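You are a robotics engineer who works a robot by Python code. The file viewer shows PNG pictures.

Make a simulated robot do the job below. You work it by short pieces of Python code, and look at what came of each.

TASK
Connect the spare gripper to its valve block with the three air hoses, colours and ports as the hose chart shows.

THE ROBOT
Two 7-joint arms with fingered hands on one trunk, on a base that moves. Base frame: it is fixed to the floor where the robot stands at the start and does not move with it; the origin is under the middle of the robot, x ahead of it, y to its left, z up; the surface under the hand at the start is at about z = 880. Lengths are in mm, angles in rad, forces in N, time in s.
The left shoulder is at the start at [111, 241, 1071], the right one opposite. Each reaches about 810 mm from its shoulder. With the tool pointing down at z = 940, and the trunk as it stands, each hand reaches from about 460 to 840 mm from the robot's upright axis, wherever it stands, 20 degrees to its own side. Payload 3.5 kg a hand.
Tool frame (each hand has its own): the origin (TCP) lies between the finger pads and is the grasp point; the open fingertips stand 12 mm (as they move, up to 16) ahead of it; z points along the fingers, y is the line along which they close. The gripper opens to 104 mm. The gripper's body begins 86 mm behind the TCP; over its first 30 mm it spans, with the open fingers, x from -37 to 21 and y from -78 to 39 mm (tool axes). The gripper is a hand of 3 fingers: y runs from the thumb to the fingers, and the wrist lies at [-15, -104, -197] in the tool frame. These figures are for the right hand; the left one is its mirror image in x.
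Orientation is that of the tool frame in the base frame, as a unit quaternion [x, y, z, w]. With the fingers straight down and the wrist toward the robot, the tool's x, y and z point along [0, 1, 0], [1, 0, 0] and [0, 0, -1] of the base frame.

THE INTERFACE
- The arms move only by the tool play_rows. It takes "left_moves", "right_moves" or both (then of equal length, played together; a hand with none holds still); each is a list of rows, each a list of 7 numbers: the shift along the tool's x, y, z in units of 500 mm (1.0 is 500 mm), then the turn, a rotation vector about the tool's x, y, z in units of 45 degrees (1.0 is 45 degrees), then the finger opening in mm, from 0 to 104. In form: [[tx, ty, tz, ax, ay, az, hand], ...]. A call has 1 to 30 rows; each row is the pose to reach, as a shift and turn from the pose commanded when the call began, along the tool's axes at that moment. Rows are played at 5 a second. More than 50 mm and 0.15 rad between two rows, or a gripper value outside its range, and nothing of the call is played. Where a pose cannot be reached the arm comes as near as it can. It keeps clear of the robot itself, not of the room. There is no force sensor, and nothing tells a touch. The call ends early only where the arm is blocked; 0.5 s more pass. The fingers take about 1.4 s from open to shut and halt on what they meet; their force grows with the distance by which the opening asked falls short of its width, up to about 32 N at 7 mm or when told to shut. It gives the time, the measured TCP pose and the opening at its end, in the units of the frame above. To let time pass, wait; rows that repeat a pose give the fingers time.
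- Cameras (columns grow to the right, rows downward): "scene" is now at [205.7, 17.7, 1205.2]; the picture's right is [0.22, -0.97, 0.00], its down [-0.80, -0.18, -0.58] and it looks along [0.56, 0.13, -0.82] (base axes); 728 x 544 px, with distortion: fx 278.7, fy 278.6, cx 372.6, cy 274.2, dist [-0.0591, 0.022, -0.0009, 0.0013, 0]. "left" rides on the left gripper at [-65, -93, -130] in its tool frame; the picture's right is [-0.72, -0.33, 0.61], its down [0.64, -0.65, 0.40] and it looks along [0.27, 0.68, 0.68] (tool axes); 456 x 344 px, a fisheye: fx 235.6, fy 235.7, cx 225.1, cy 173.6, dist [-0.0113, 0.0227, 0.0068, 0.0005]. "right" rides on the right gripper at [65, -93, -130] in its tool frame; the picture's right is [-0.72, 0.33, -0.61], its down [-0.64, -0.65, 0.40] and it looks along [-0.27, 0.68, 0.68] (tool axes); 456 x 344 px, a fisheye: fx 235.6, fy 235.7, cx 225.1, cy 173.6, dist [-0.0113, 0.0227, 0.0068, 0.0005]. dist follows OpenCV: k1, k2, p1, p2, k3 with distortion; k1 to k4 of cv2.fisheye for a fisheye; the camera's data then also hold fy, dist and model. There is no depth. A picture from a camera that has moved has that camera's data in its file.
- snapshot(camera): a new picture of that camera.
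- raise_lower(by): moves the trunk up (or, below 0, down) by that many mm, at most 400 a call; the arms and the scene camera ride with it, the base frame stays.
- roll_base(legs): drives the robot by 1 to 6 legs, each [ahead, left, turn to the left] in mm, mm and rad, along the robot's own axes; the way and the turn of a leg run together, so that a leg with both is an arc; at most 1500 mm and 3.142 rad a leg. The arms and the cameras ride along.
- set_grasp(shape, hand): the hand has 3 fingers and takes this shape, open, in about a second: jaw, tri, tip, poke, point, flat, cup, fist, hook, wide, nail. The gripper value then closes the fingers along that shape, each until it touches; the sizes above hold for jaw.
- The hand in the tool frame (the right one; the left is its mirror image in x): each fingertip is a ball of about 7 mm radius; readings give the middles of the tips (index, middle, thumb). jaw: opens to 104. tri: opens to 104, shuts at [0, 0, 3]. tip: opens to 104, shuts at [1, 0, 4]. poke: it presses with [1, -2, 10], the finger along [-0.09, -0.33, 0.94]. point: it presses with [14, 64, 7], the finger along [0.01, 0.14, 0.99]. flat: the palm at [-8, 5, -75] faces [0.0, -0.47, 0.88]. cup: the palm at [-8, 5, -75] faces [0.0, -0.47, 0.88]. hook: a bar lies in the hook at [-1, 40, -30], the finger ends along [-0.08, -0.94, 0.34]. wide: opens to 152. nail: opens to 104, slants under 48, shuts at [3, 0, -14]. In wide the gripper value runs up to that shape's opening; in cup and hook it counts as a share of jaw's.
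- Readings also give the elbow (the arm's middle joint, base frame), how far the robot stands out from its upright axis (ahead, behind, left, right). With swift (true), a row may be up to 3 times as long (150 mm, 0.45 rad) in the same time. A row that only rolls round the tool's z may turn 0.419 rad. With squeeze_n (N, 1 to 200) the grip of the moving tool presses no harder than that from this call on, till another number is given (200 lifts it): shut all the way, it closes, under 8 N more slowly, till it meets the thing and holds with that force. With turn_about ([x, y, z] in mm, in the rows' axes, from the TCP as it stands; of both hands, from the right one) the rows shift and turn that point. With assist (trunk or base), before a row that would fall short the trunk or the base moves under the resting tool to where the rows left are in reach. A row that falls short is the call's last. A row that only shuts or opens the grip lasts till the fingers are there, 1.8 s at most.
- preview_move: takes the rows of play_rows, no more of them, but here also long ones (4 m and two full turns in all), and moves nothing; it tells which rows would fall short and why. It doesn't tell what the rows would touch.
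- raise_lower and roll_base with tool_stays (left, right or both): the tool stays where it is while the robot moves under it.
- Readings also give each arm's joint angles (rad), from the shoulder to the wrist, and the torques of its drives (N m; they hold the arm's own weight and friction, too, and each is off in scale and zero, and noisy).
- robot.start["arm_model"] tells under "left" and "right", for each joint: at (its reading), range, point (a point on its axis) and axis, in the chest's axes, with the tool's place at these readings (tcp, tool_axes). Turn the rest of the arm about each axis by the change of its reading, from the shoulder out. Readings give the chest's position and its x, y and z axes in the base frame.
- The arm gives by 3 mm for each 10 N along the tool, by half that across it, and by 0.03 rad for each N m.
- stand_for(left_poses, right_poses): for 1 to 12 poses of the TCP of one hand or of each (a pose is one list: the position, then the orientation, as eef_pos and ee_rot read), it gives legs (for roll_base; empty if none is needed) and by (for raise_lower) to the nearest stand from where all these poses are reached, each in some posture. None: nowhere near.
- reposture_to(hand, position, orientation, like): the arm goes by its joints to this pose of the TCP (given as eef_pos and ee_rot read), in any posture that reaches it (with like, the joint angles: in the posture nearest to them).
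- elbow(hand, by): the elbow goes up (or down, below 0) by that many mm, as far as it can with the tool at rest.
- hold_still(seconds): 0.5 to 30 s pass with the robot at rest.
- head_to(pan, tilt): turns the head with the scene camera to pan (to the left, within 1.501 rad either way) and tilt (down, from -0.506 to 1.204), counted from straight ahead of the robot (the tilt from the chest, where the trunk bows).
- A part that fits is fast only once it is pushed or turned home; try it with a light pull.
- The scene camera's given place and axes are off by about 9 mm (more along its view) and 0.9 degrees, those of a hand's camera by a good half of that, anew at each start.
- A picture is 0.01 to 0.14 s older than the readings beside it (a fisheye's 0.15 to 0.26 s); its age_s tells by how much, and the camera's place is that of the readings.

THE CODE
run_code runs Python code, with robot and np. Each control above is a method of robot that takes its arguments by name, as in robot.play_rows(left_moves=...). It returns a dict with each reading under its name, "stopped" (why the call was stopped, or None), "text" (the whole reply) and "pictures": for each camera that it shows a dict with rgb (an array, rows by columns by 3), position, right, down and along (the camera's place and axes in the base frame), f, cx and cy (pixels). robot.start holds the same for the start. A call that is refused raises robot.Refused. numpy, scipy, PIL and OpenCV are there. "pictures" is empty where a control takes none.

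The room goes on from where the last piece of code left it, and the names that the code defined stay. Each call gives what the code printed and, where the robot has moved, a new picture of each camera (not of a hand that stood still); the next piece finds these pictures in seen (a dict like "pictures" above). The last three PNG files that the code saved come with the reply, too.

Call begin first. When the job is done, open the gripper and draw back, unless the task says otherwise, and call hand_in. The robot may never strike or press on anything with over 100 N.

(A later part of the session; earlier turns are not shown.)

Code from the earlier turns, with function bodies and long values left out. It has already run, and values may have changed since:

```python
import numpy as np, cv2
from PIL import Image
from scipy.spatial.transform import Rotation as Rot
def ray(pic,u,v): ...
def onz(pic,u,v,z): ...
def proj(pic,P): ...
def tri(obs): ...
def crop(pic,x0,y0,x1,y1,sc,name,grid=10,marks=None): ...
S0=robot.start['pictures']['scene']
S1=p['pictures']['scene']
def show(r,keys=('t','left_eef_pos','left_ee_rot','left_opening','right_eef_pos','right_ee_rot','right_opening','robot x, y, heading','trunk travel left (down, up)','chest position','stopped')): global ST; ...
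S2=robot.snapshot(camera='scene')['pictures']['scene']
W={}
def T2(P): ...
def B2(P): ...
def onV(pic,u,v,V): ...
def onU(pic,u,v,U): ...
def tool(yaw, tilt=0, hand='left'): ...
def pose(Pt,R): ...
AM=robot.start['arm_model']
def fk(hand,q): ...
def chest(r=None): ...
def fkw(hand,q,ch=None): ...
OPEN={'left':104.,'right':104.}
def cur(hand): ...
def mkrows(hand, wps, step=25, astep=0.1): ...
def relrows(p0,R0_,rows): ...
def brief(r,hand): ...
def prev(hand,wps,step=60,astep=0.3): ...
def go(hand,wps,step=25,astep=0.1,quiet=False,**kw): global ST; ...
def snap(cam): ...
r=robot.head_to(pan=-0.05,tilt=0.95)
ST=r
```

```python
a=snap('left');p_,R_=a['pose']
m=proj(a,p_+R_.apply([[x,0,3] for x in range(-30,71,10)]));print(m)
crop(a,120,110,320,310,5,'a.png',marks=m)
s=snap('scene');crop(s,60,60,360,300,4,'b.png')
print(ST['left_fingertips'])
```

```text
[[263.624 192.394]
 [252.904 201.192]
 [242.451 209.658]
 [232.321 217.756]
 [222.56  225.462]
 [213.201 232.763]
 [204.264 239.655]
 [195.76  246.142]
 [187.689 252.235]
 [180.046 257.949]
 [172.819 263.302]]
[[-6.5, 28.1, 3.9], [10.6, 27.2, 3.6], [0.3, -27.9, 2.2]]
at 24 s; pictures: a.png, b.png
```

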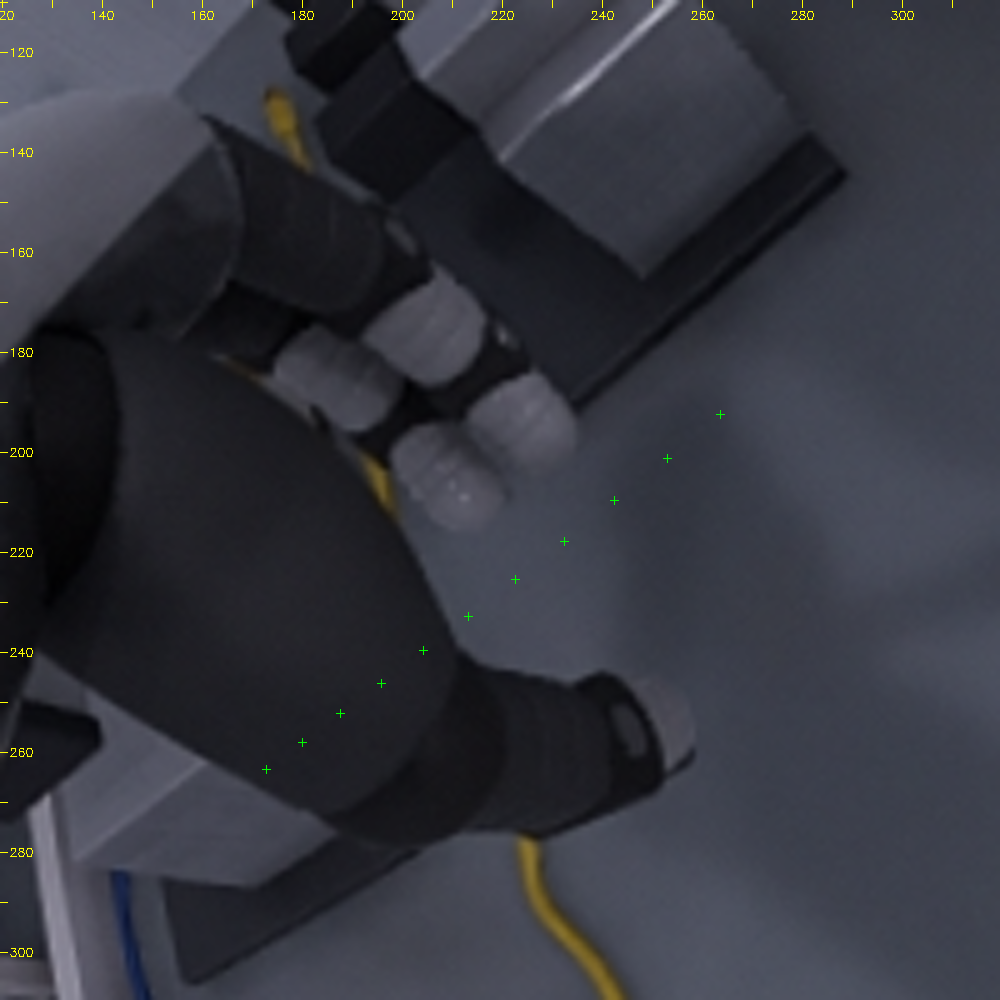

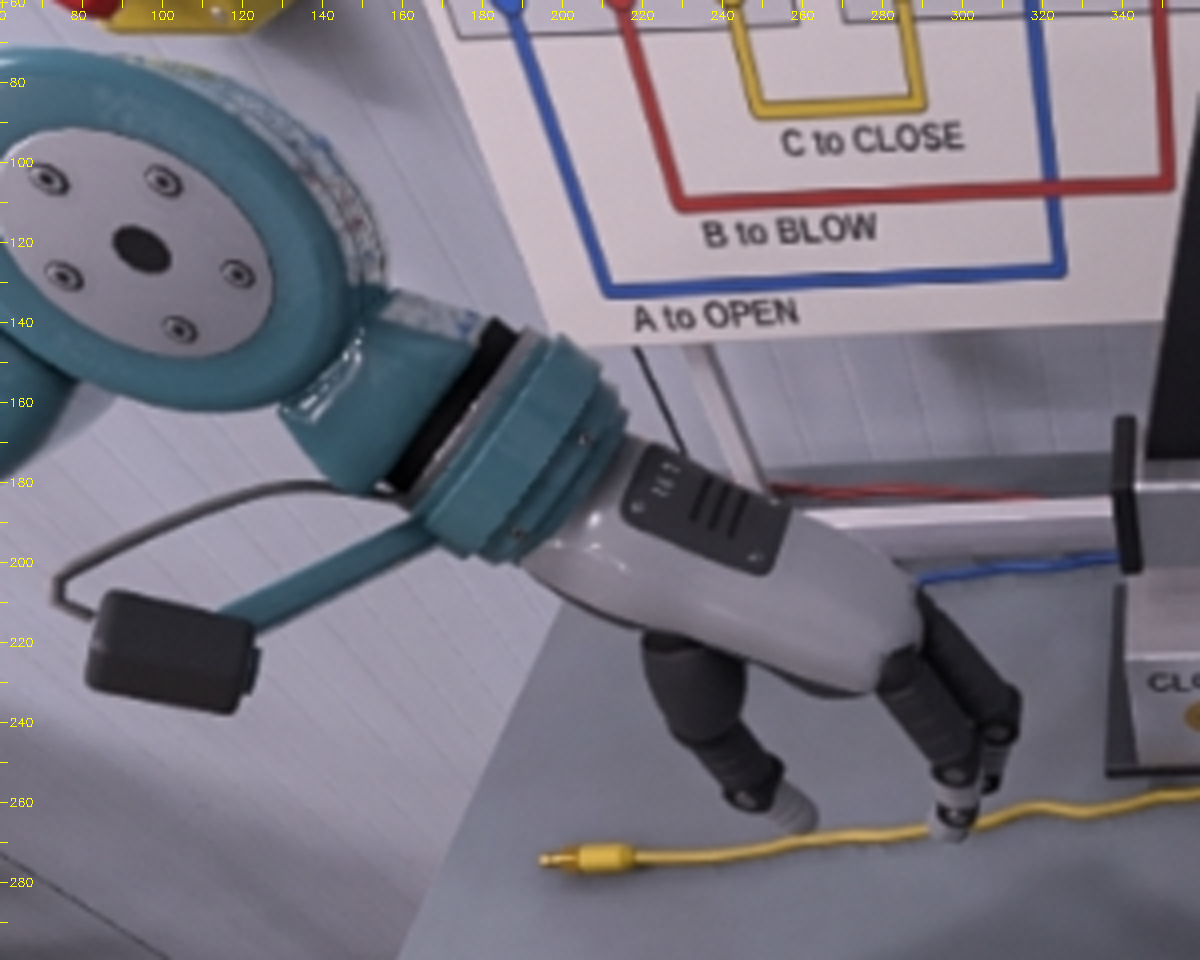

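```python
def camrel(a):
    p_,R_=a['pose'];return R_.inv().apply(a['position']-p_),R_.inv().apply(a['along']),R_.inv().apply(a['right'])
print(a['position'],a['right'].tolist(),ST['left_eef_pos'])
for i in range(5):
    go('left',[([400+(i%2)*10,120,1060],tool(-90))],quiet=True)
    a=snap('left');s=snap('scene')
    print(T2(a['pose'][0]).round(1),'fk',T2(fkw('left',ST['left_joint angles'])[0]).round(1),'cam',T2(a['position']).round(1),*camrel(a),'scene',s['position'],ST['robot x, y, heading'],ST['chest position'],ST['right_eef_pos'])
```

```text
[ 292.1  268.5 1190.8] [-0.7645, 0.1989, -0.6132] [370.2, 187.7, 1061.6]
[ 403.   118.1 1058.8] fk [ 402.2  118.1 1059. ] cam [ 340.   212.9 1188.4] [ -63.002  -95.02  -129.422] [0.267 0.684 0.679] [-0.72  -0.327  0.612] scene [ 135.2   19.3 1377.7] [-5.0, -2.1, 0.175] [34.9, 5.1, 1243.6] [480.8, -180.5, 1388.4]
[ 410.4  121.5 1060.4] fk [ 409.8  119.2 1060.3] cam [ 345.8  213.1 1188.3] [ -64.997  -91.116 -128.096] [0.269 0.685 0.677] [-0.719 -0.325  0.614] scene [ 135.2   19.4 1377.7] [-5.0, -2.1, 0.175] [34.9, 5.1, 1243.6] [480.9, -180.4, 1388.4]
[ 399.   118.4 1058.9] fk [ 398.9  117.8 1060.1] cam [ 333.7  211.1 1188.3] [ -65.375  -92.113 -129.745] [0.268 0.685 0.677] [-0.719 -0.325  0.614] scene [ 134.9   19.3 1377.7] [-5.0, -2.1, 0.175] [34.7, 5.1, 1243.6] [480.6, -180.5, 1388.6]
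[ 411.2  121.2 1061.3] fk [ 410.3  121.1 1061.1] cam [ 345.4  214.6 1189. ] [ -65.772  -93.833 -127.35 ] [0.267 0.683 0.68 ] [-0.72  -0.327  0.612] scene [ 135.2   19.4 1377.7] [-5.0, -2.1, 0.175] [34.9, 5.1, 1243.6] [480.9, -180.4, 1388.4]
[ 398.1  119.  1058.1] fk [ 399.1  119.5 1059.7] cam [ 334.6  212.6 1189.3] [ -63.483  -94.155 -130.848] [0.267 0.684 0.678] [-0.721 -0.325  0.612] scene [ 135.1   19.3 1377.7] [-5.0, -2.1, 0.175] [34.8, 5.1, 1243.6] [480.7, -180.4, 1388.5]
at 27 s; pictures: scene
```

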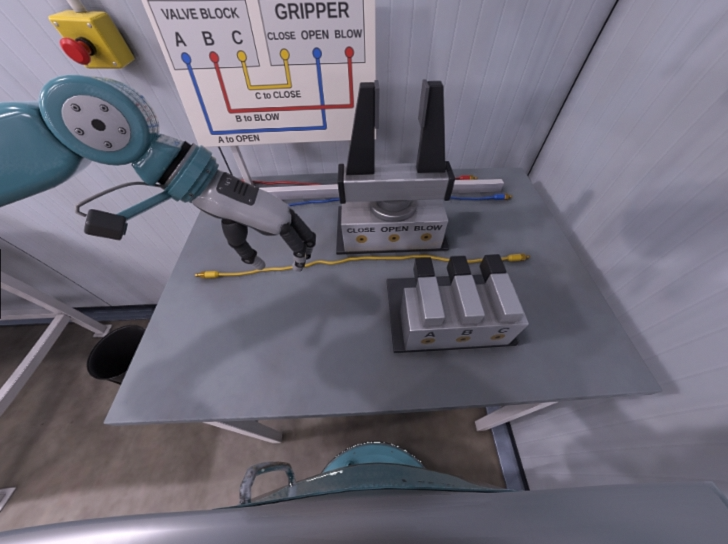

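```python
def campose(a):
    # TCP pose from the camera's given place
    hand=a['cam'];sx=1 if hand=='left' else -1
    Rc=np.stack([a['right'],a['down'],a['along']],1)
    Rw=Rot.from_matrix(Rc)*CR[hand].inv()
    return a['position']-Rw.apply(CP[hand]),Rw
def est_mount(pics):
    rs=Rot.concatenate([p['pose'][1].inv()*Rot.from_matrix(np.stack([p['right'],p['down'],p['along']],1)) for p in pics]).mean()
    ps=np.array([p['pose'][1].inv().apply(p['position']-p['pose'][0]) for p in pics]);return ps.mean(0),ps.std(0),rs
PP=[]
for i in range(8):
    d=10 if i%2==0 else -10
    r=robot.play_rows(left_moves=[[d/500,0,0,0,0,0,40]]);ST=r
    a=snap('left');PP.append(a)
    print(T2(a['pose'][0]).round(1),'fk',T2(fkw('left',ST['left_joint angles'])[0]).round(1),'cam',T2(a['position']).round(1),a['along'].tolist(),ST['left_joint angles'])
print(est_mount(PP)[:2],est_mount(PP)[2].as_matrix())
```

```text
[ 409.8  120.2 1058.6] fk [ 411.2  121.3 1057.4] cam [ 346.8  214.  1189.2] [0.3817, -0.6245, -0.6815] [1.522, 0.876, -1.356, 1.96, 1.845, -1.14, -0.548]
[ 401.   120.1 1060.1] fk [ 401.   120.2 1058.2] cam [ 336.4  212.5 1189. ] [0.3827, -0.6239, -0.6813] [1.52, 0.892, -1.354, 2.005, 1.833, -1.131, -0.517]
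[ 410.7  119.6 1057.6] fk [ 410.8  119.8 1057.2] cam [ 345.4  212.2 1187.7] [0.3822, -0.6238, -0.6818] [1.517, 0.873, -1.351, 1.962, 1.84, -1.14, -0.543]
[ 397.9  119.1 1059.8] fk [ 398.9  118.5 1059.7] cam [ 333.7  211.9 1189. ] [0.3844, -0.6222, -0.682] [1.517, 0.892, -1.349, 2.012, 1.827, -1.133, -0.51]
[ 410.8  118.8 1061.2] fk [ 410.   117.5 1060.4] cam [ 346.3  210.6 1190.1] [0.3814, -0.6262, -0.6801] [1.517, 0.869, -1.344, 1.962, 1.84, -1.147, -0.538]
[ 400.3  118.9 1060.3] fk [ 400.8  118.  1061.1] cam [ 336.   211.2 1191.2] [0.3848, -0.6246, -0.6796] [1.515, 0.888, -1.342, 2.005, 1.829, -1.138, -0.511]
[ 411.   117.5 1060.3] fk [ 410.   117.5 1060.6] cam [ 346.2  212.4 1190.6] [0.3814, -0.626, -0.6802] [1.513, 0.867, -1.339, 1.96, 1.838, -1.15, -0.536]
[ 399.9  119.  1059.6] fk [ 399.8  120.2 1059.6] cam [ 334.5  211.7 1188.9] [0.3839, -0.6233, -0.6813] [1.508, 0.89, -1.339, 2.009, 1.824, -1.138, -0.51]
(array([ -64.499,  -93.427, -129.426]), array([0.702, 0.936, 0.716])) [[-0.72   0.64   0.269]
 [-0.326 -0.653  0.684]
 [ 0.613  0.405  0.678]]
at 33 s; pictures: scene
```

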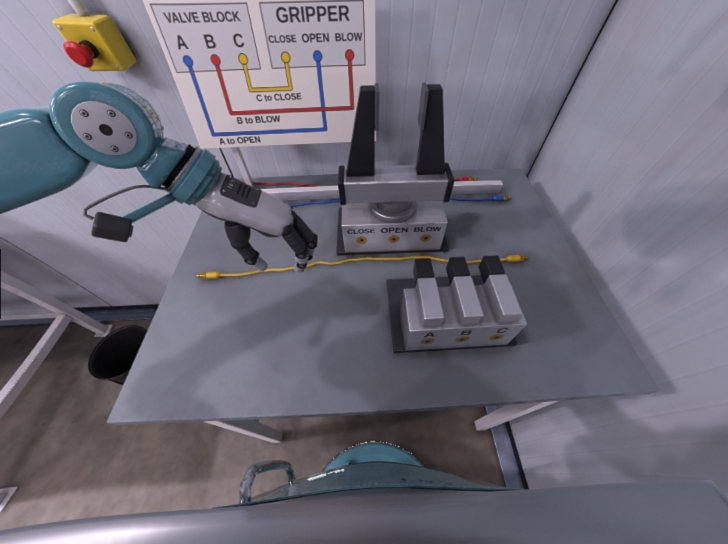

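```python
CP={'left':np.array([-65.,-93.3,-129.7]),'right':np.array([65.,-93.3,-129.7])}
CR={'left':est_mount(PP)[2]}
M=np.diag([-1,1,1.]);CR['right']=Rot.from_matrix(M@CR['left'].as_matrix()@np.diag([-1,1,1.]))
print(CR['right'].as_matrix())
CMD={};NC={}
def meas(hand):
    p,R=np.array(ST[hand+'_eef_pos'],float),Rot.from_quat(ST[hand+'_ee_rot'])
    p2,R2,_=fkw(hand,ST[hand+'_joint angles'])
    return (p+p2)/2,R
def resetcmd(hands=('left','right')):
    for h in hands: CMD[h]=meas(h);NC[h]=1
resetcmd()
def cur(hand): return CMD[hand]
def est(hand):
    p,R=meas(hand);pc,Rc=CMD[hand]
    if np.linalg.norm(p-pc)>4: return p,R
    return (p+pc)/2,R
def go(hand,wps,step=25,astep=0.1,quiet=False,free=True,**kw):
    global ST
    rows=mkrows(hand,wps,step,astep)
    while rows:
        p0,R0_=CMD[hand]
        ch,rows=rows[:30],rows[30:]
        r=robot.play_rows(**{hand+'_moves':relrows(p0,R0_,ch)},**kw);ST=r
        CMD[hand]=(ch[-1][0],ch[-1][1]);OPEN[hand]=ch[-1][2]
        pm,Rm=meas(hand);pc,Rc=CMD[hand]
        err=np.linalg.norm(pm-pc)
        if r['stopped'] or err>(6 if free else 15):
            print('!! stopped/err',r['stopped'],round(err,1));print(r['text'][:500]);resetcmd([hand]);break
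        if free:
            NC[hand]+=1;g=max(0.12,1/NC[hand])
            CMD[hand]=(pc+g*(pm-pc),Rc*Rot.from_rotvec(g*(Rc.inv()*Rm).as_rotvec()))
    if not quiet:
        brief(r,hand);print('   cmd',T2(CMD[hand][0]).round(1),'meas',T2(meas(hand)[0]).round(1))
    return r
def snap(cam):
    p=robot.snapshot(camera=cam)['pictures'][cam];p=dict(p);p['cam']=cam
    p['hands']={h:est(h) for h in('left','right')}
    if cam!='scene':
        p['pose']=p['hands'][cam]
        p['position']=(2*(p['pose'][0]+p['pose'][1].apply(CP[cam]))+p['position'])/3
    p['base']=list(ST['robot x, y, heading'])
    return p
def tl(yaw,rx=0,ry=0): return tool(yaw)*Rot.from_rotvec(np.radians([rx,ry,0]))
CAL=[]
def calshot(hand,P,R,o=None,via=()):
    go(hand,list(via)+[(P,R,o)],quiet=True);ST.update(robot.hold_still(seconds=0.5));brief(ST,hand)
    a=snap(hand);CAL.append(a);return a
def sheet(pics,name,cols=3):
    ims=[p['rgb'] for p in pics]
    while len(ims)%cols: ims.append(np.zeros_like(ims[0]))
    Image.fromarray(np.vstack([np.hstack(ims[i:i+cols]) for i in range(0,len(ims),cols)])).save(name)
calshot('left',[440,110,1040],tl(0),40)
calshot('left',[480,110,950],tl(0))
calshot('left',[470,110,950],tl(-30))
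calshot('left',[440,130,960],tl(25))
calshot('left',[440,90,980],tl(0,-25))
calshot('left',[400,70,980],tl(-25,-25))
sheet(CAL,'a.png')
```

```text
[[-0.72  -0.64  -0.269]
 [ 0.326 -0.653  0.684]
 [-0.613  0.405  0.678]]
left t 36.7 UVz [ 440.   110.7 1037.7] yaw 0.1 zdir [ 0.001 -0.007 -1.   ] open 39.4 elbow [ 310.  405. 1218.] q [1.56, 0.667, -1.48, 2.251, 0.871, -1.628, 1.541] stop None
left t 38.5 UVz [478.3 110.9 950.9] yaw 0.1 zdir [-0.001  0.002 -1.   ] open 39.4 elbow [ 306.  395. 1175.] q [1.407, 0.635, -1.602, 2.044, 0.654, -1.429, 1.492] stop None
left t 40.7 UVz [468.7 109.8 949.4] yaw -30.1 zdir [ 0.  0. -1.] open 39.4 elbow [ 284.  429. 1188.] q [1.447, 0.782, -1.649, 2.047, 0.806, -1.004, 0.948] stop None
left t 43.7 UVz [440.9 130.5 958.7] yaw 25.1 zdir [-0.002 -0.003 -1.   ] open 39.4 elbow [ 312.  379. 1160.] q [1.358, 0.571, -1.555, 2.143, 0.67, -1.836, 1.923] stop None
left t 46.0 UVz [439.3  90.5 978.6] yaw -0.0 zdir [ 0.422 -0.002 -0.906] open 39.4 elbow [ 315.  374. 1164.] q [1.408, 0.555, -1.866, 2.344, 0.072, -1.752, 1.836] stop None
left t 47.9 UVz [400.1  69.1 980. ] yaw -25.0 zdir [ 0.385 -0.182 -0.905] open 39.4 elbow [ 288.  422. 1189.] q [1.478, 0.742, -2.004, 2.478, -0.087, -1.316, 1.688] stop None
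at 48 s; pictures: scene, left, a.png
```

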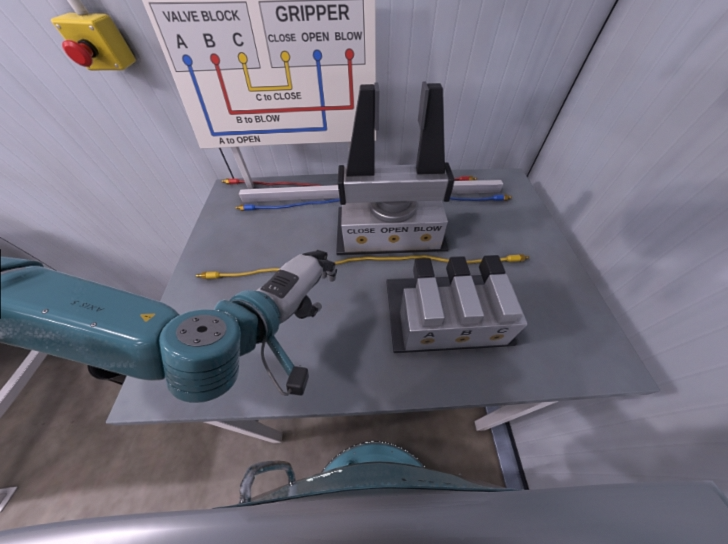

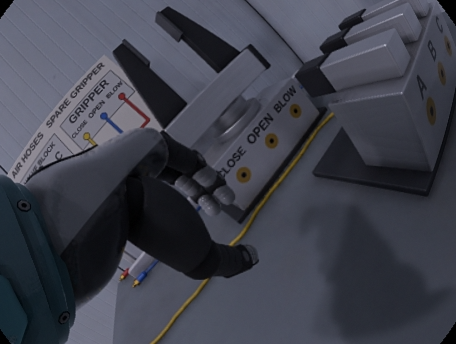

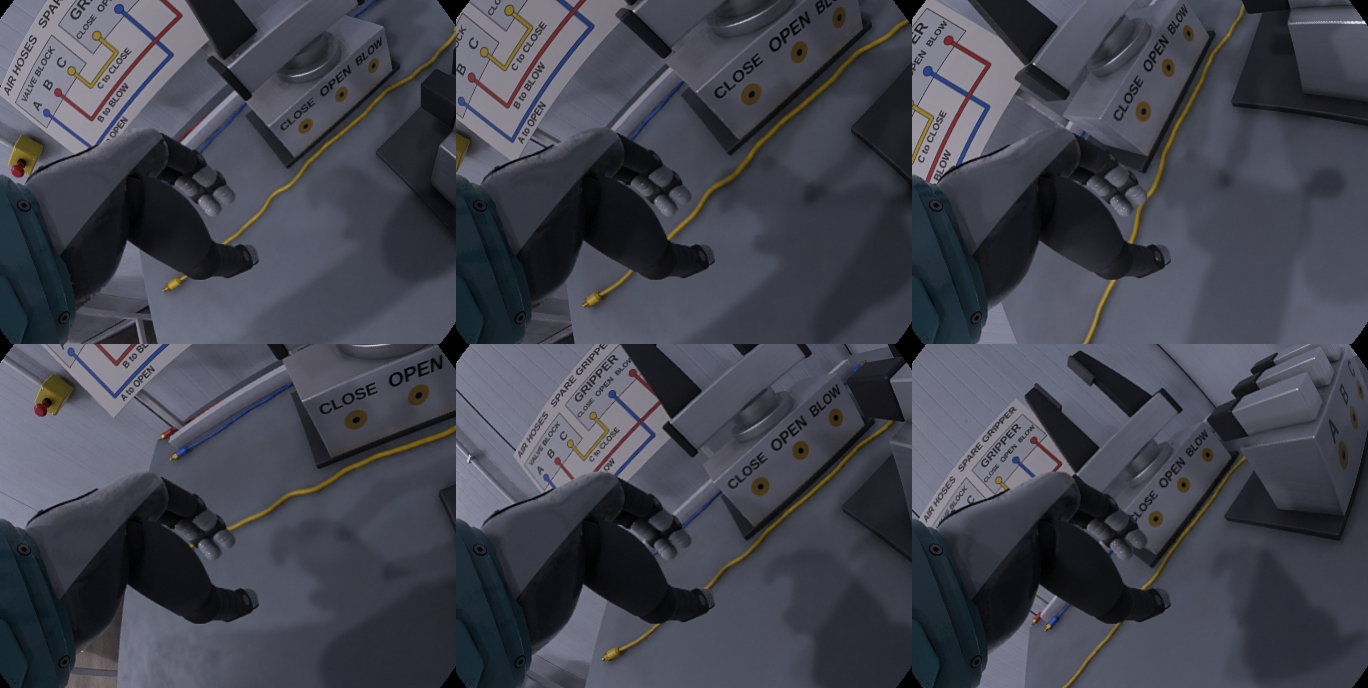

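```python
calshot('left',[480,130,980],tl(-60))
calshot('left',[560,140,940],tl(-90))
calshot('left',[560,160,960],tl(-115))
calshot('left',[330,60,960],tl(-90),via=[([430,140,980],tl(-90))])
calshot('left',[290,40,950],tl(-65))
calshot('left',[320,60,980],tl(-65,-20))
sheet(CAL[6:],'a.png')
go('left',[([380,220,1060],tl(-30))])
SC=[]
for pan,tilt in [(-0.05,0.95),(0.4,0.9),(-0.6,0.9),(-0.2,0.5),(-0.2,1.2),(0.3,0.6),(-0.1,0.95)]:
    ST=robot.head_to(pan=pan,tilt=tilt);SC.append(snap('scene'))
```

```text
left t 50.9 UVz [479.2 130.9 981. ] yaw -60.0 zdir [-0.002 -0.    -1.   ] open 39.4 elbow [ 290.  413. 1327.] q [2.103, 0.668, -2.381, 1.874, 1.857, -0.34, -0.105] stop None
left t 53.0 UVz [559.2 140.9 940.4] yaw -90.1 zdir [-0.002  0.    -1.   ] open 39.4 elbow [ 332.  360. 1214.] q [1.595, 0.496, -1.843, 1.044, 2.328, -1.014, -1.312] stop None
left t 54.9 UVz [559.5 160.4 959.6] yaw -114.9 zdir [-0.001 -0.004 -1.   ] open 39.4 elbow [ 348.  310. 1211.] q [1.569, 0.323, -1.749, 0.648, 2.33, -1.475, -1.782] stop None
left t 58.5 UVz [329.3  60.7 958.8] yaw -89.9 zdir [-0.002  0.002 -1.   ] open 39.4 elbow [ 302.  411. 1283.] q [1.895, 0.682, -2.161, 2.217, 1.513, -0.469, -0.108] stop None
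left t 60.5 UVz [288.9  39.8 948.4] yaw -65.2 zdir [ 0.001  0.006 -1.   ] open 39.4 elbow [ 306.  407. 1215.] q [1.595, 0.675, -1.941, 2.47, 0.686, -0.918, 0.932] stop None
left t 62.2 UVz [319.5  59.9 979.8] yaw -65.3 zdir [ 0.143 -0.307 -0.941] open 39.4 elbow [ 231.  483. 1198.] q [1.466, 1.031, -1.892, 2.501, 0.396, -0.527, 0.86] stop None
!! stopped/err None 174.3
t: 62.8
left_eef_pos: [308.6, 128.5, 983.0]
left_ee_rot: [0.934, 0.317, 0.049, 0.156]
left_opening: 39.4
left_shape: jaw
left_fingertips: [[-6.5, 28.1, 3.9], [10.6, 27.2, 3.6], [0.3, -27.9, 2.2]]
left_joint angles: [1.539, 1.065, -1.934, 2.515, 0.421, -0.532, 0.897]
left_joint torques: [8.39, 0.59, 4.31, 2.0, -0.15, 0.54, 0.18]
left_elbow: [135.2, 517.9, 1207.8]
left hand out of reach, approached as far as the arm can: row 1 (row 1: joint 4 at its end (1 is at the shoulder); short by 10.0 mm and
left t 62.8 UVz [326.2  73.  983. ] yaw -62.4 zdir [ 0.142 -0.29  -0.947] open 39.4 elbow [ 223.  487. 1208.] q [1.539, 1.065, -1.934, 2.515, 0.421, -0.532, 0.897] stop None
   cmd [326.5  73.  983.3] meas [326.5  73.  983.3]
at 72 s; pictures: scene, left, a.png
```

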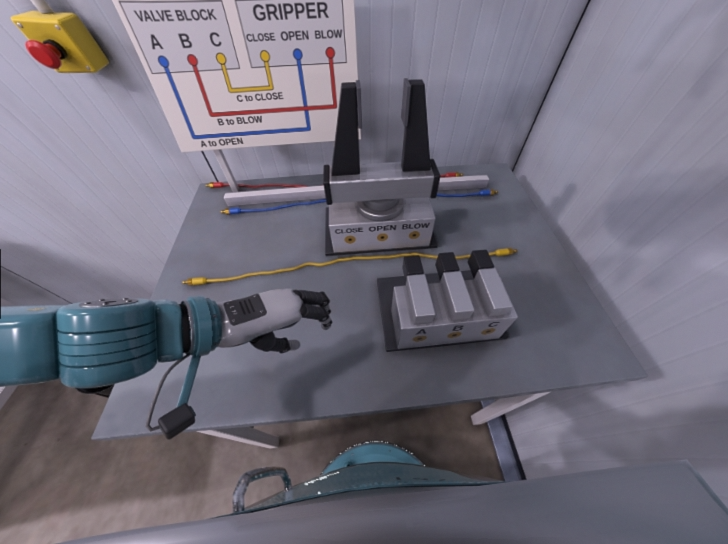

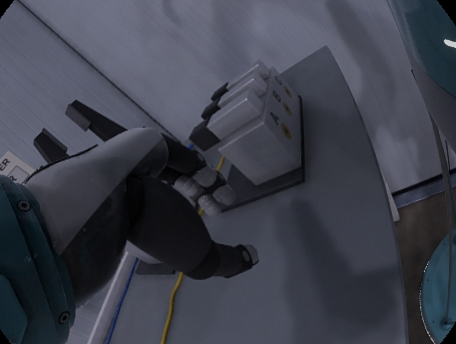

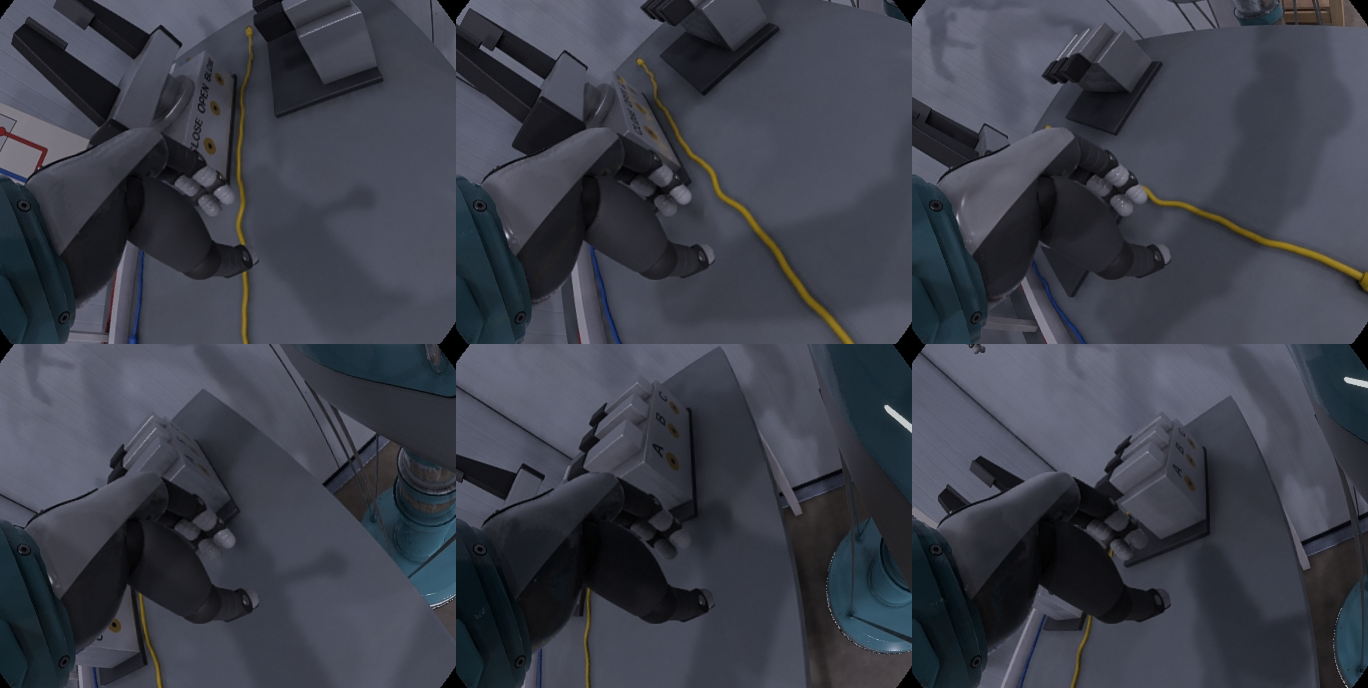

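```python
from scipy.optimize import least_squares
PORT={n:T2(W[n]) for n in ['CLOSE','OPEN','BLOW','A','B','C']}
OFF={c:np.zeros(6) for c in('left','right','scene')}
def corr(pic,off=None):
    off=OFF[pic['cam']] if off is None else off
    Rc=Rot.from_matrix(np.stack([pic['right'],pic['down'],pic['along']],1))
    Rn=(Rc*Rot.from_rotvec(off[3:]/1000)).as_matrix()
    q=dict(pic);q['position']=pic['position']+Rc.apply(off[:3]);q['right'],q['down'],q['along']=Rn.T
    return q
def rectify(pic,C,e1,e2,half=22,res=0.25):
    h1,h2=(half,half) if np.isscalar(half) else half
    g1=np.arange(-h1,h1+1e-6,res);g2=np.arange(-h2,h2+1e-6,res);X,Y=np.meshgrid(g1,g2)
    P=C+X[...,None]*np.array(e1)+Y[...,None]*np.array(e2)
    uv=proj(pic,B2(P.reshape(-1,3))).reshape(len(g2),len(g1),2).astype(np.float32)
    return cv2.remap(pic['rgb'],uv[...,0],uv[...,1],cv2.INTER_CUBIC),X,Y
def findport(pic,C,half=26):
    pc=corr(pic)
    if (B2(C)-pc['position'])@pc['along']<30: return None,None
    im,X,Y=rectify(pc,C,[0,-1,0],[0,0,-1],half)
    f=im.astype(float)+1;sc=(f[...,0]-f[...,2])/(f.sum(2))
    m=(sc>0.12).astype(np.uint8)
    cs,_=cv2.findContours(m,cv2.RETR_EXTERNAL,cv2.CHAIN_APPROX_NONE)
    if not cs: return None,im
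    c=max(cs,key=cv2.contourArea);A=cv2.contourArea(c)*0.0625
    (cx,cy),rad=cv2.minEnclosingCircle(c)
    if A<250 or A/(np.pi*(rad*.25)**2)<0.72: return None,im
    mm=cv2.moments(c);cx,cy=mm['m10']/mm['m00'],mm['m01']/mm['m00']
    P=C+np.array([0,-(cx*.25-half),-(cy*.25-half)])
    im=im.copy();cv2.drawMarker(im,(int(round(cx)),int(round(cy))),(0,255,0),cv2.MARKER_CROSS,9,1)
    cv2.putText(im,'%.1f'%(2*np.sqrt(A/np.pi)),(2,14),0,0.5,(255,255,0),1)
    return proj(pc,B2(P))[0],im
def detect(pics,name=None,names=None):
    obs=[];rows=[]
    for pic in pics:
        row=[]
        for n in names or PORT:
            uv,im=findport(pic,PORT[n])
            if uv is not None: obs.append((pic,n,uv))
            row.append(cv2.resize(im,(104,104),interpolation=cv2.INTER_AREA) if im is not None else np.zeros((104,104,3),np.uint8))
        rows.append(np.vstack(row))
    if name: Image.fromarray(np.hstack(rows)).save(name)
    return obs
def BA(obs,cams,verbose=True):
    names=sorted({o[1] for o in obs});pics=[]
    for o in obs:
        if not any(o[0] is p for p in pics): pics.append(o[0])
    idx=[[i for i,p in enumerate(pics) if p is o[0]][0] for o in obs]
    nc=len(cams)*6;npn=len(names)*3
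    def res(x,parts=False):
        offs=dict(OFF);offs.update({c:x[i*6:i*6+6] for i,c in enumerate(cams)})
        P={n:x[nc+i*3:nc+i*3+3] for i,n in enumerate(names)}
        pp=x[nc+npn:].reshape(-1,6)
        cp=[corr(p,offs[p['cam']]+pp[i]) for i,p in enumerate(pics)]
        e=np.array([proj(cp[i],B2(P[o[1]]))[0]-o[2] for i,o in zip(idx,obs)])
        if parts: return offs,P,pp,e
        return np.concatenate([e.ravel()/0.25,x[:nc]/np.tile([6,6,6,10,10,10],len(cams)),(pp/np.array([.6,.6,.6,1.5,1.5,1.5])).ravel()])
    x0=np.concatenate([OFF[c] for c in cams]+[PORT[n] for n in names]+[np.zeros(6*len(pics))])
    s=least_squares(res,x0,loss='soft_l1',f_scale=2,max_nfev=30)
    offs,P,pp,e=res(s.x,True)
    sd=np.sqrt(np.diag(np.linalg.inv(s.jac.T@s.jac)))
    OFF.update(offs);PORT.update(P)
    if verbose:
        print('n',len(obs),'rms px',np.sqrt((e**2).mean()).round(2),'max',np.abs(e).max().round(2),'pose rms',np.sqrt((pp**2).mean(0)))
        for i,c in enumerate(cams): print(c,OFF[c].round(1),sd[i*6:i*6+6].round(1))
        for i,n in enumerate(names): print(n,P[n].round(1),sd[nc+i*3:nc+i*3+3].round(1))
obs=detect(CAL+SC);BA(obs,['left','scene'])
obs=detect(CAL+SC,'a.png');BA(obs,['left','scene'])
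```

```text
n 36 rms px 0.05 max 0.17 pose rms [0.15  0.148 0.103 0.31  0.394 0.14 ]
left [-2.3 -2.5 -4.2  5.1  8.2  2.6] [1.9 1.8 1.6 5.3 4.7 4. ]
scene [-1.  -1.2  9.4  6.9 -4.7  0.4] [2.4 2.7 1.5 4.4 4.1 2.3]
BLOW [ 557.9 -138.7  929.6] [1.5 1.7 2.1]
CLOSE [559.7   1.6 928.8] [1.5 1.5 2. ]
OPEN [559.1 -68.6 929. ] [1.4 1.6 1.9]
code15:61: RuntimeWarning: invalid value encountered in sqrt
  sd=np.sqrt(np.diag(np.linalg.inv(s.jac.T@s.jac)))
n 42 rms px 0.04 max 0.13 pose rms [0.179 0.124 0.07  0.303 0.384 0.079]
left [-2.  -2.9 -4.8  8.   9.1  5.6] [1.6 1.5 1.5 4.6 3.7 3.3]
scene [ 0.4 -1.4  9.3  6.9 -4.7  1.6] [2.4 2.7 1.5 4.4 4.  2.1]
A [261.4 -13.5 999.6] [nan nan nan]
BLOW [ 558.7 -140.4  928.7] [1.3 1.3 1.9]
CLOSE [559.8   0.2 928.9] [1.1 1.1 1.9]
OPEN [559.2 -70.2 928.8] [1.1 1.2 1.9]
at 72 s; pictures: a.png
```

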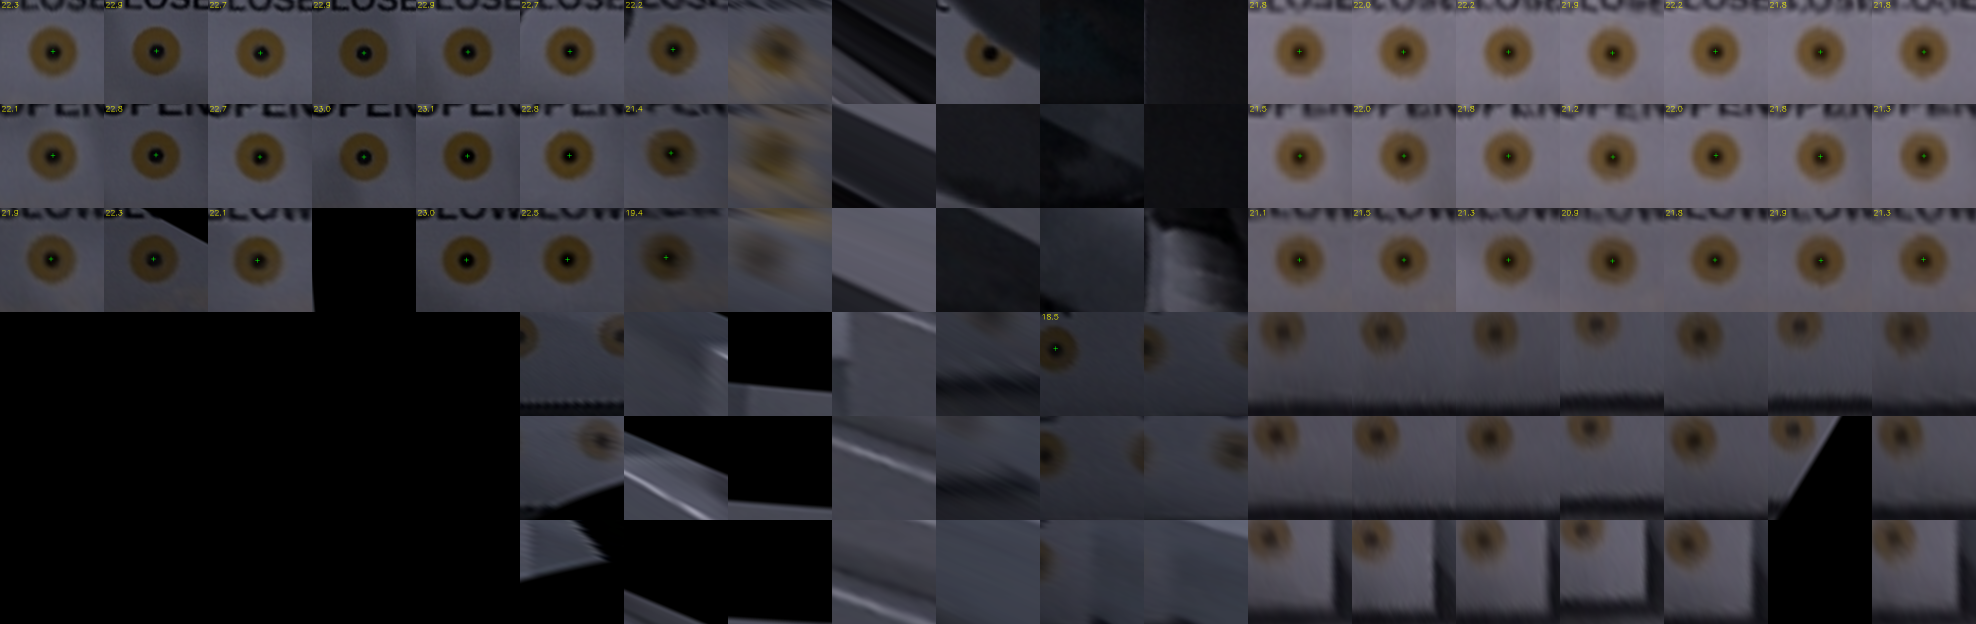

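```python
sc=corr(SC[-1])
for n,(u,v) in dict(A=(419,338),B=(454,335),C=(488,331)).items():
    PORT[n]=T2(onz(sc,u,v,929));print(n,PORT[n])
def findport(pic,C,half=22):
    pc=corr(pic)
    if (B2(C)-pc['position'])@pc['along']<30: return None,None
    d=T2(pc['position'])-C
    im,X,Y=rectify(pc,C,[0,-1,0],[0,0,-1],half)
    if -d[0]/np.linalg.norm(d)<0.25: return None,im
    f=cv2.GaussianBlur(im.astype(np.float32),(0,0),2)+1;sc=(f[...,0]-f[...,2])/(f.sum(2))
    lo,hi=np.percentile(sc,30),np.percentile(sc,93)
    if hi-lo<0.08: return None,im
    m=(sc>(lo+hi)/2).astype(np.uint8)
    cs,_=cv2.findContours(m,cv2.RETR_EXTERNAL,cv2.CHAIN_APPROX_NONE)
    if not cs: return None,im
    c=max(cs,key=cv2.contourArea);A=cv2.contourArea(c)*0.0625
    (cx,cy),rad=cv2.minEnclosingCircle(c)
    if A<300 or A>600 or A/(np.pi*(rad*.25)**2)<0.75 or c.min()==0 or c.max()>=m.shape[0]-1: return None,im
    mm=cv2.moments(c);cx,cy=mm['m10']/mm['m00'],mm['m01']/mm['m00']
    P=C+np.array([0,-(cx*.25-half),-(cy*.25-half)])
    im=im.copy();cv2.drawMarker(im,(int(round(cx)),int(round(cy))),(0,255,0),cv2.MARKER_CROSS,9,1)
    cv2.putText(im,'%.1f'%(2*np.sqrt(A/np.pi)),(2,14),0,0.5,(255,255,0),1)
    return proj(pc,B2(P))[0],im
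for p_ in (S0,S1,S2): p_['cam']='scene'
ALL=CAL+SC+[S0,S1,S2]
obs=detect(ALL);BA(obs,['left','scene'])
obs=detect(ALL,'a.png');BA(obs,['left','scene'])
```

```text
A [ 320.998 -104.093  929.   ]
B [ 319.857 -164.376  929.   ]
C [ 320.485 -224.799  929.   ]
n 83 rms px 0.05 max 0.14 pose rms [0.167 0.142 0.136 0.342 0.418 0.136]
left [-1.5 -2.9 -5.4  8.5  8.4  4.6] [1.2 1.2 0.8 3.1 2.6 2.7]
scene [ 0.2 -0.9 10.1  7.8 -3.4  1.9] [1.  1.  1.  1.8 1.7 1.8]
A [ 321.2 -104.7  928.6] [0.6 0.8 1.4]
B [ 321.2 -164.8  928.6] [0.7 0.9 1.4]
BLOW [ 558.3 -140.8  929. ] [1.  1.  1.4]
C [ 321.  -224.7  928.9] [0.8 1.  1.4]
CLOSE [560.   -0.3 928.7] [0.9 0.8 1.4]
OPEN [559.2 -70.7 928.9] [0.9 0.9 1.4]
n 83 rms px 0.05 max 0.14 pose rms [0.167 0.141 0.135 0.339 0.419 0.134]
left [-1.5 -2.9 -5.4  8.5  8.4  4.5] [1.2 1.2 0.8 3.1 2.6 2.7]
scene [ 0.2 -0.9 10.1  7.8 -3.3  1.9] [1.  1.  1.  1.8 1.7 1.8]
A [ 321.2 -104.7  928.6] [0.6 0.8 1.4]
B [ 321.2 -164.8  928.6] [0.7 0.9 1.4]
BLOW [ 558.3 -140.8  929. ] [1.  1.  1.4]
C [ 321.  -224.7  928.9] [0.8 1.  1.4]
CLOSE [560.   -0.4 928.6] [0.9 0.8 1.4]
OPEN [559.2 -70.7 928.9] [0.9 0.9 1.4]
at 72 s; pictures: none, as the robot has not moved
```

```python
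go('left',[([400,80,1000],tool(-60)),([470,250,1000],tool(-15)),([490,390,960],tool(0))]);ST=robot.hold_still(seconds=0.5)
Y1=snap('left')
go('left',[([540,370,930],tool(0))]);ST=robot.hold_still(seconds=0.5)
Y2=snap('left')
go('left',[([540,400,940],tool(-50))]);ST=robot.hold_still(seconds=0.5)
Y3=snap('left')
def top(pic,C,half=(50,30),res=0.125,grid=10):
    # top view on the plane z=C[2]; right=-V, down=-U
    im,X,Y=rectify(corr(pic),np.array(C,float),[0,-1,0],[-1,0,0],half,res);im=np.ascontiguousarray(im)
    h1,h2=half
    if grid:
        for V in range(int(np.ceil((C[1]-h1)/grid))*grid,int(C[1]+h1)+1,grid):
            x=int(round((C[1]+h1-V)/res));cv2.line(im,(x,0),(x,8),(0,255,0),1);cv2.putText(im,str(V),(x-12,20),0,0.4,(0,255,0),1)
        for U in range(int(np.ceil((C[0]-h2)/grid))*grid,int(C[0]+h2)+1,grid):
            y=int(round((C[0]+h2-U)/res));cv2.line(im,(0,y),(8,y),(0,255,0),1);cv2.putText(im,str(U),(10,y+4),0,0.4,(0,255,0),1)
    return im
def bright(im,g=0.7): return (255*(im/255.)**g).astype(np.uint8)
ims=[bright(top(p_,[515,350,889])) for p_ in (Y1,Y2,Y3,SC[-1])]
Image.fromarray(np.vstack([np.hstack(ims[:2]),np.hstack(ims[2:])])).save('a.png')
sheet([Y1,Y2,Y3],'b.png')
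```

```text
!! stopped/err None 7.3
t: 76.3
left_eef_pos: [413.3, 464.9, 965.2]
left_ee_rot: [0.645, 0.764, -0.001, 0.002]
left_opening: 39.4
left_shape: jaw
left_fingertips: [[-6.5, 28.1, 3.9], [10.6, 27.2, 3.6], [0.3, -27.9, 2.2]]
left_joint angles: [1.859, 1.335, -2.086, 1.936, 0.981, -0.759, 0.888]
left_joint torques: [8.36, -1.87, 5.58, 0.13, -0.33, 0.38, 0.19]
left_elbow: [57.9, 546.1, 1249.4]
right_eef_pos: [481.0, -178.8, 1387.7]
right_ee_rot: [0.643, 0.766, 0.0, 0.001]
right_opening: 103.7
right_shape: jaw
right_fingertip
left t 76.3 UVz [487.8 386.1 965.2] yaw -0.3 zdir [ 0.001 -0.004 -1.   ] open 39.4 elbow [ 152.  528. 1249.] q [1.859, 1.335, -2.086, 1.936, 0.981, -0.759, 0.888] stop None
   cmd [487.8 385.6 965.4] meas [487.8 385.6 965.4]
left t 77.8 UVz [541.4 371.7 927.5] yaw 0.1 zdir [-0.004  0.007 -1.   ] open 39.4 elbow [ 210.  497. 1245.] q [1.735, 1.115, -2.068, 1.696, 0.969, -0.661, 0.958] stop None
   cmd [540.6 370.8 929.4] meas [541.3 371.6 928.7]
left t 80.6 UVz [541.3 399.9 938.2] yaw -49.9 zdir [ 0.001  0.004 -1.   ] open 39.4 elbow [ 218.  492. 1229.] q [1.573, 1.077, -1.831, 1.203, 2.244, -0.826, -1.07] stop None
   cmd [540.5 400.  939.5] meas [541.4 400.  938.4]
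at 81 s; pictures: scene, left, a.png, b.png
```

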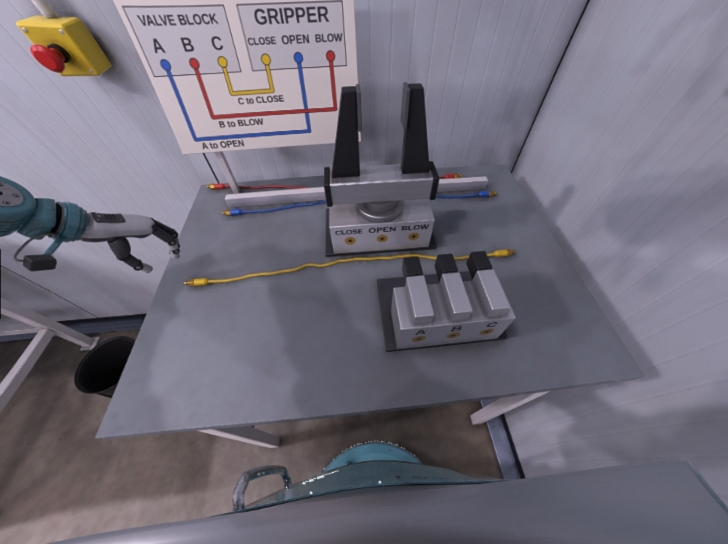

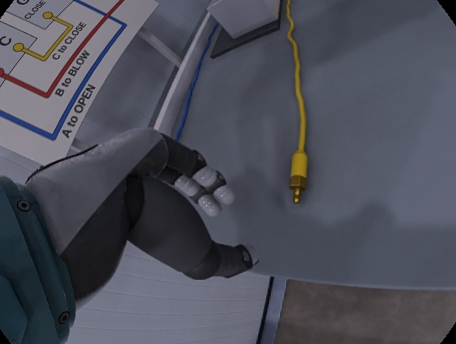

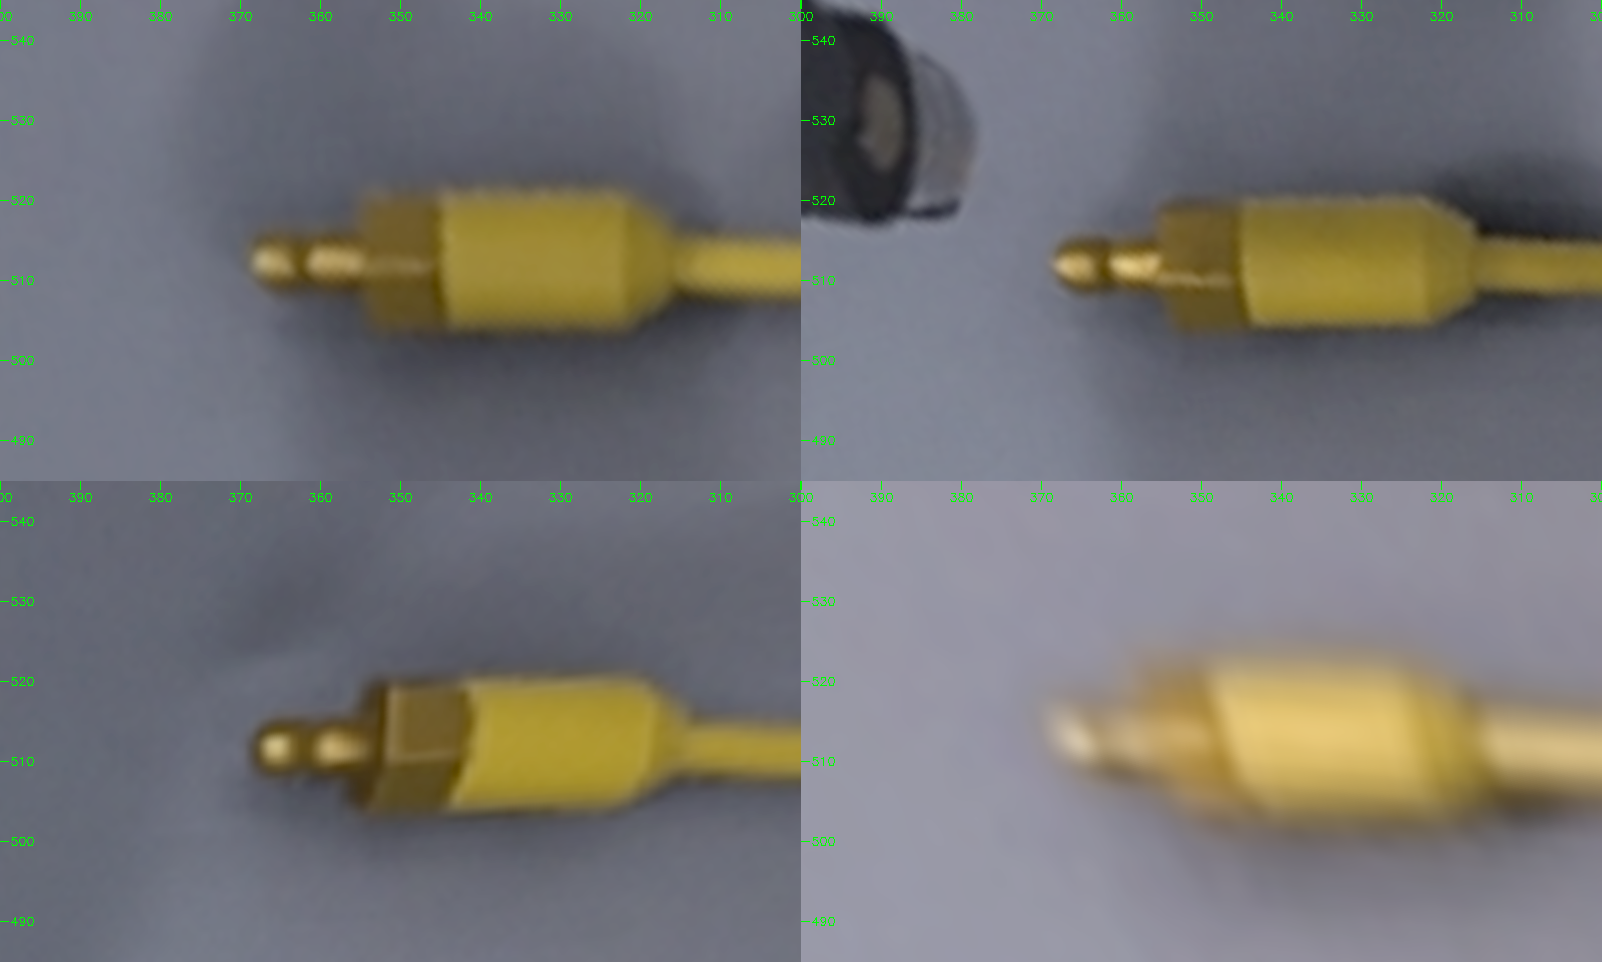

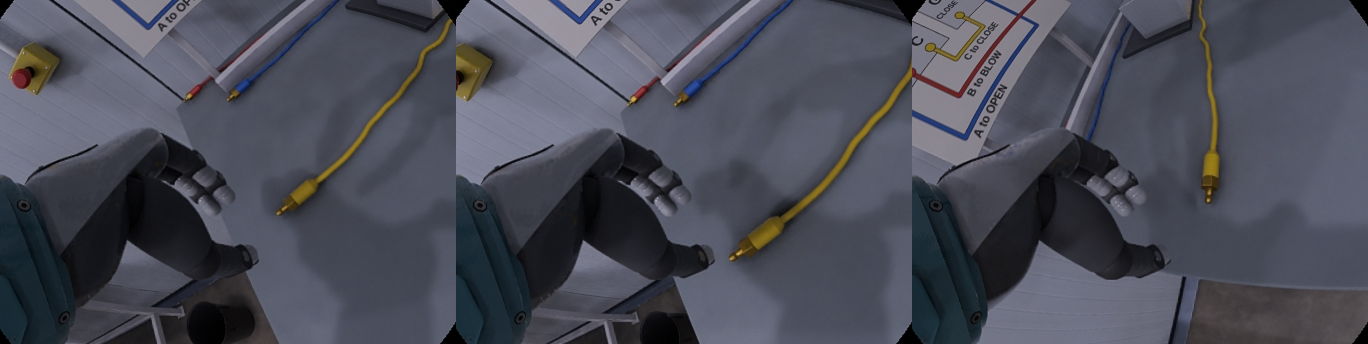

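```python
def side(pic,C,half=(80,80),res=0.25,grid=10):
    # view on the plane V=C[1], seen from the left (+V): right=-U, down=-z
    im,X,Y=rectify(corr(pic),np.array(C,float),[-1,0,0],[0,0,-1],half,res);im=np.ascontiguousarray(im)
    h1,h2=half
    for U in range(int(np.ceil((C[0]-h1)/grid))*grid,int(C[0]+h1)+1,grid):
        x=int(round((C[0]+h1-U)/res));cv2.line(im,(x,0),(x,8),(0,255,0),1);cv2.putText(im,str(U),(x-12,20),0,0.4,(0,255,0),1)
    for z in range(int(np.ceil((C[2]-h2)/grid))*grid,int(C[2]+h2)+1,grid):
        y=int(round((C[2]+h2-z)/res));cv2.line(im,(0,y),(8,y),(0,255,0),1);cv2.putText(im,str(z),(10,y+4),0,0.4,(0,255,0),1)
    return im
ims=[bright(side(CAL[i],[380,-90,950],(90,80))) for i in (5,11)]+[bright(side(CAL[i],[620,40,1000],(90,80))) for i in (6,7)]
Image.fromarray(np.vstack([np.hstack(ims[:2]),np.hstack(ims[2:])])).save('a.png')
crop(CAL[6],0,0,260,200,5,'b.png');crop(CAL[4],180,0,456,200,5,'c.png')
```

```text
at 81 s; pictures: a.png, b.png, c.png
```

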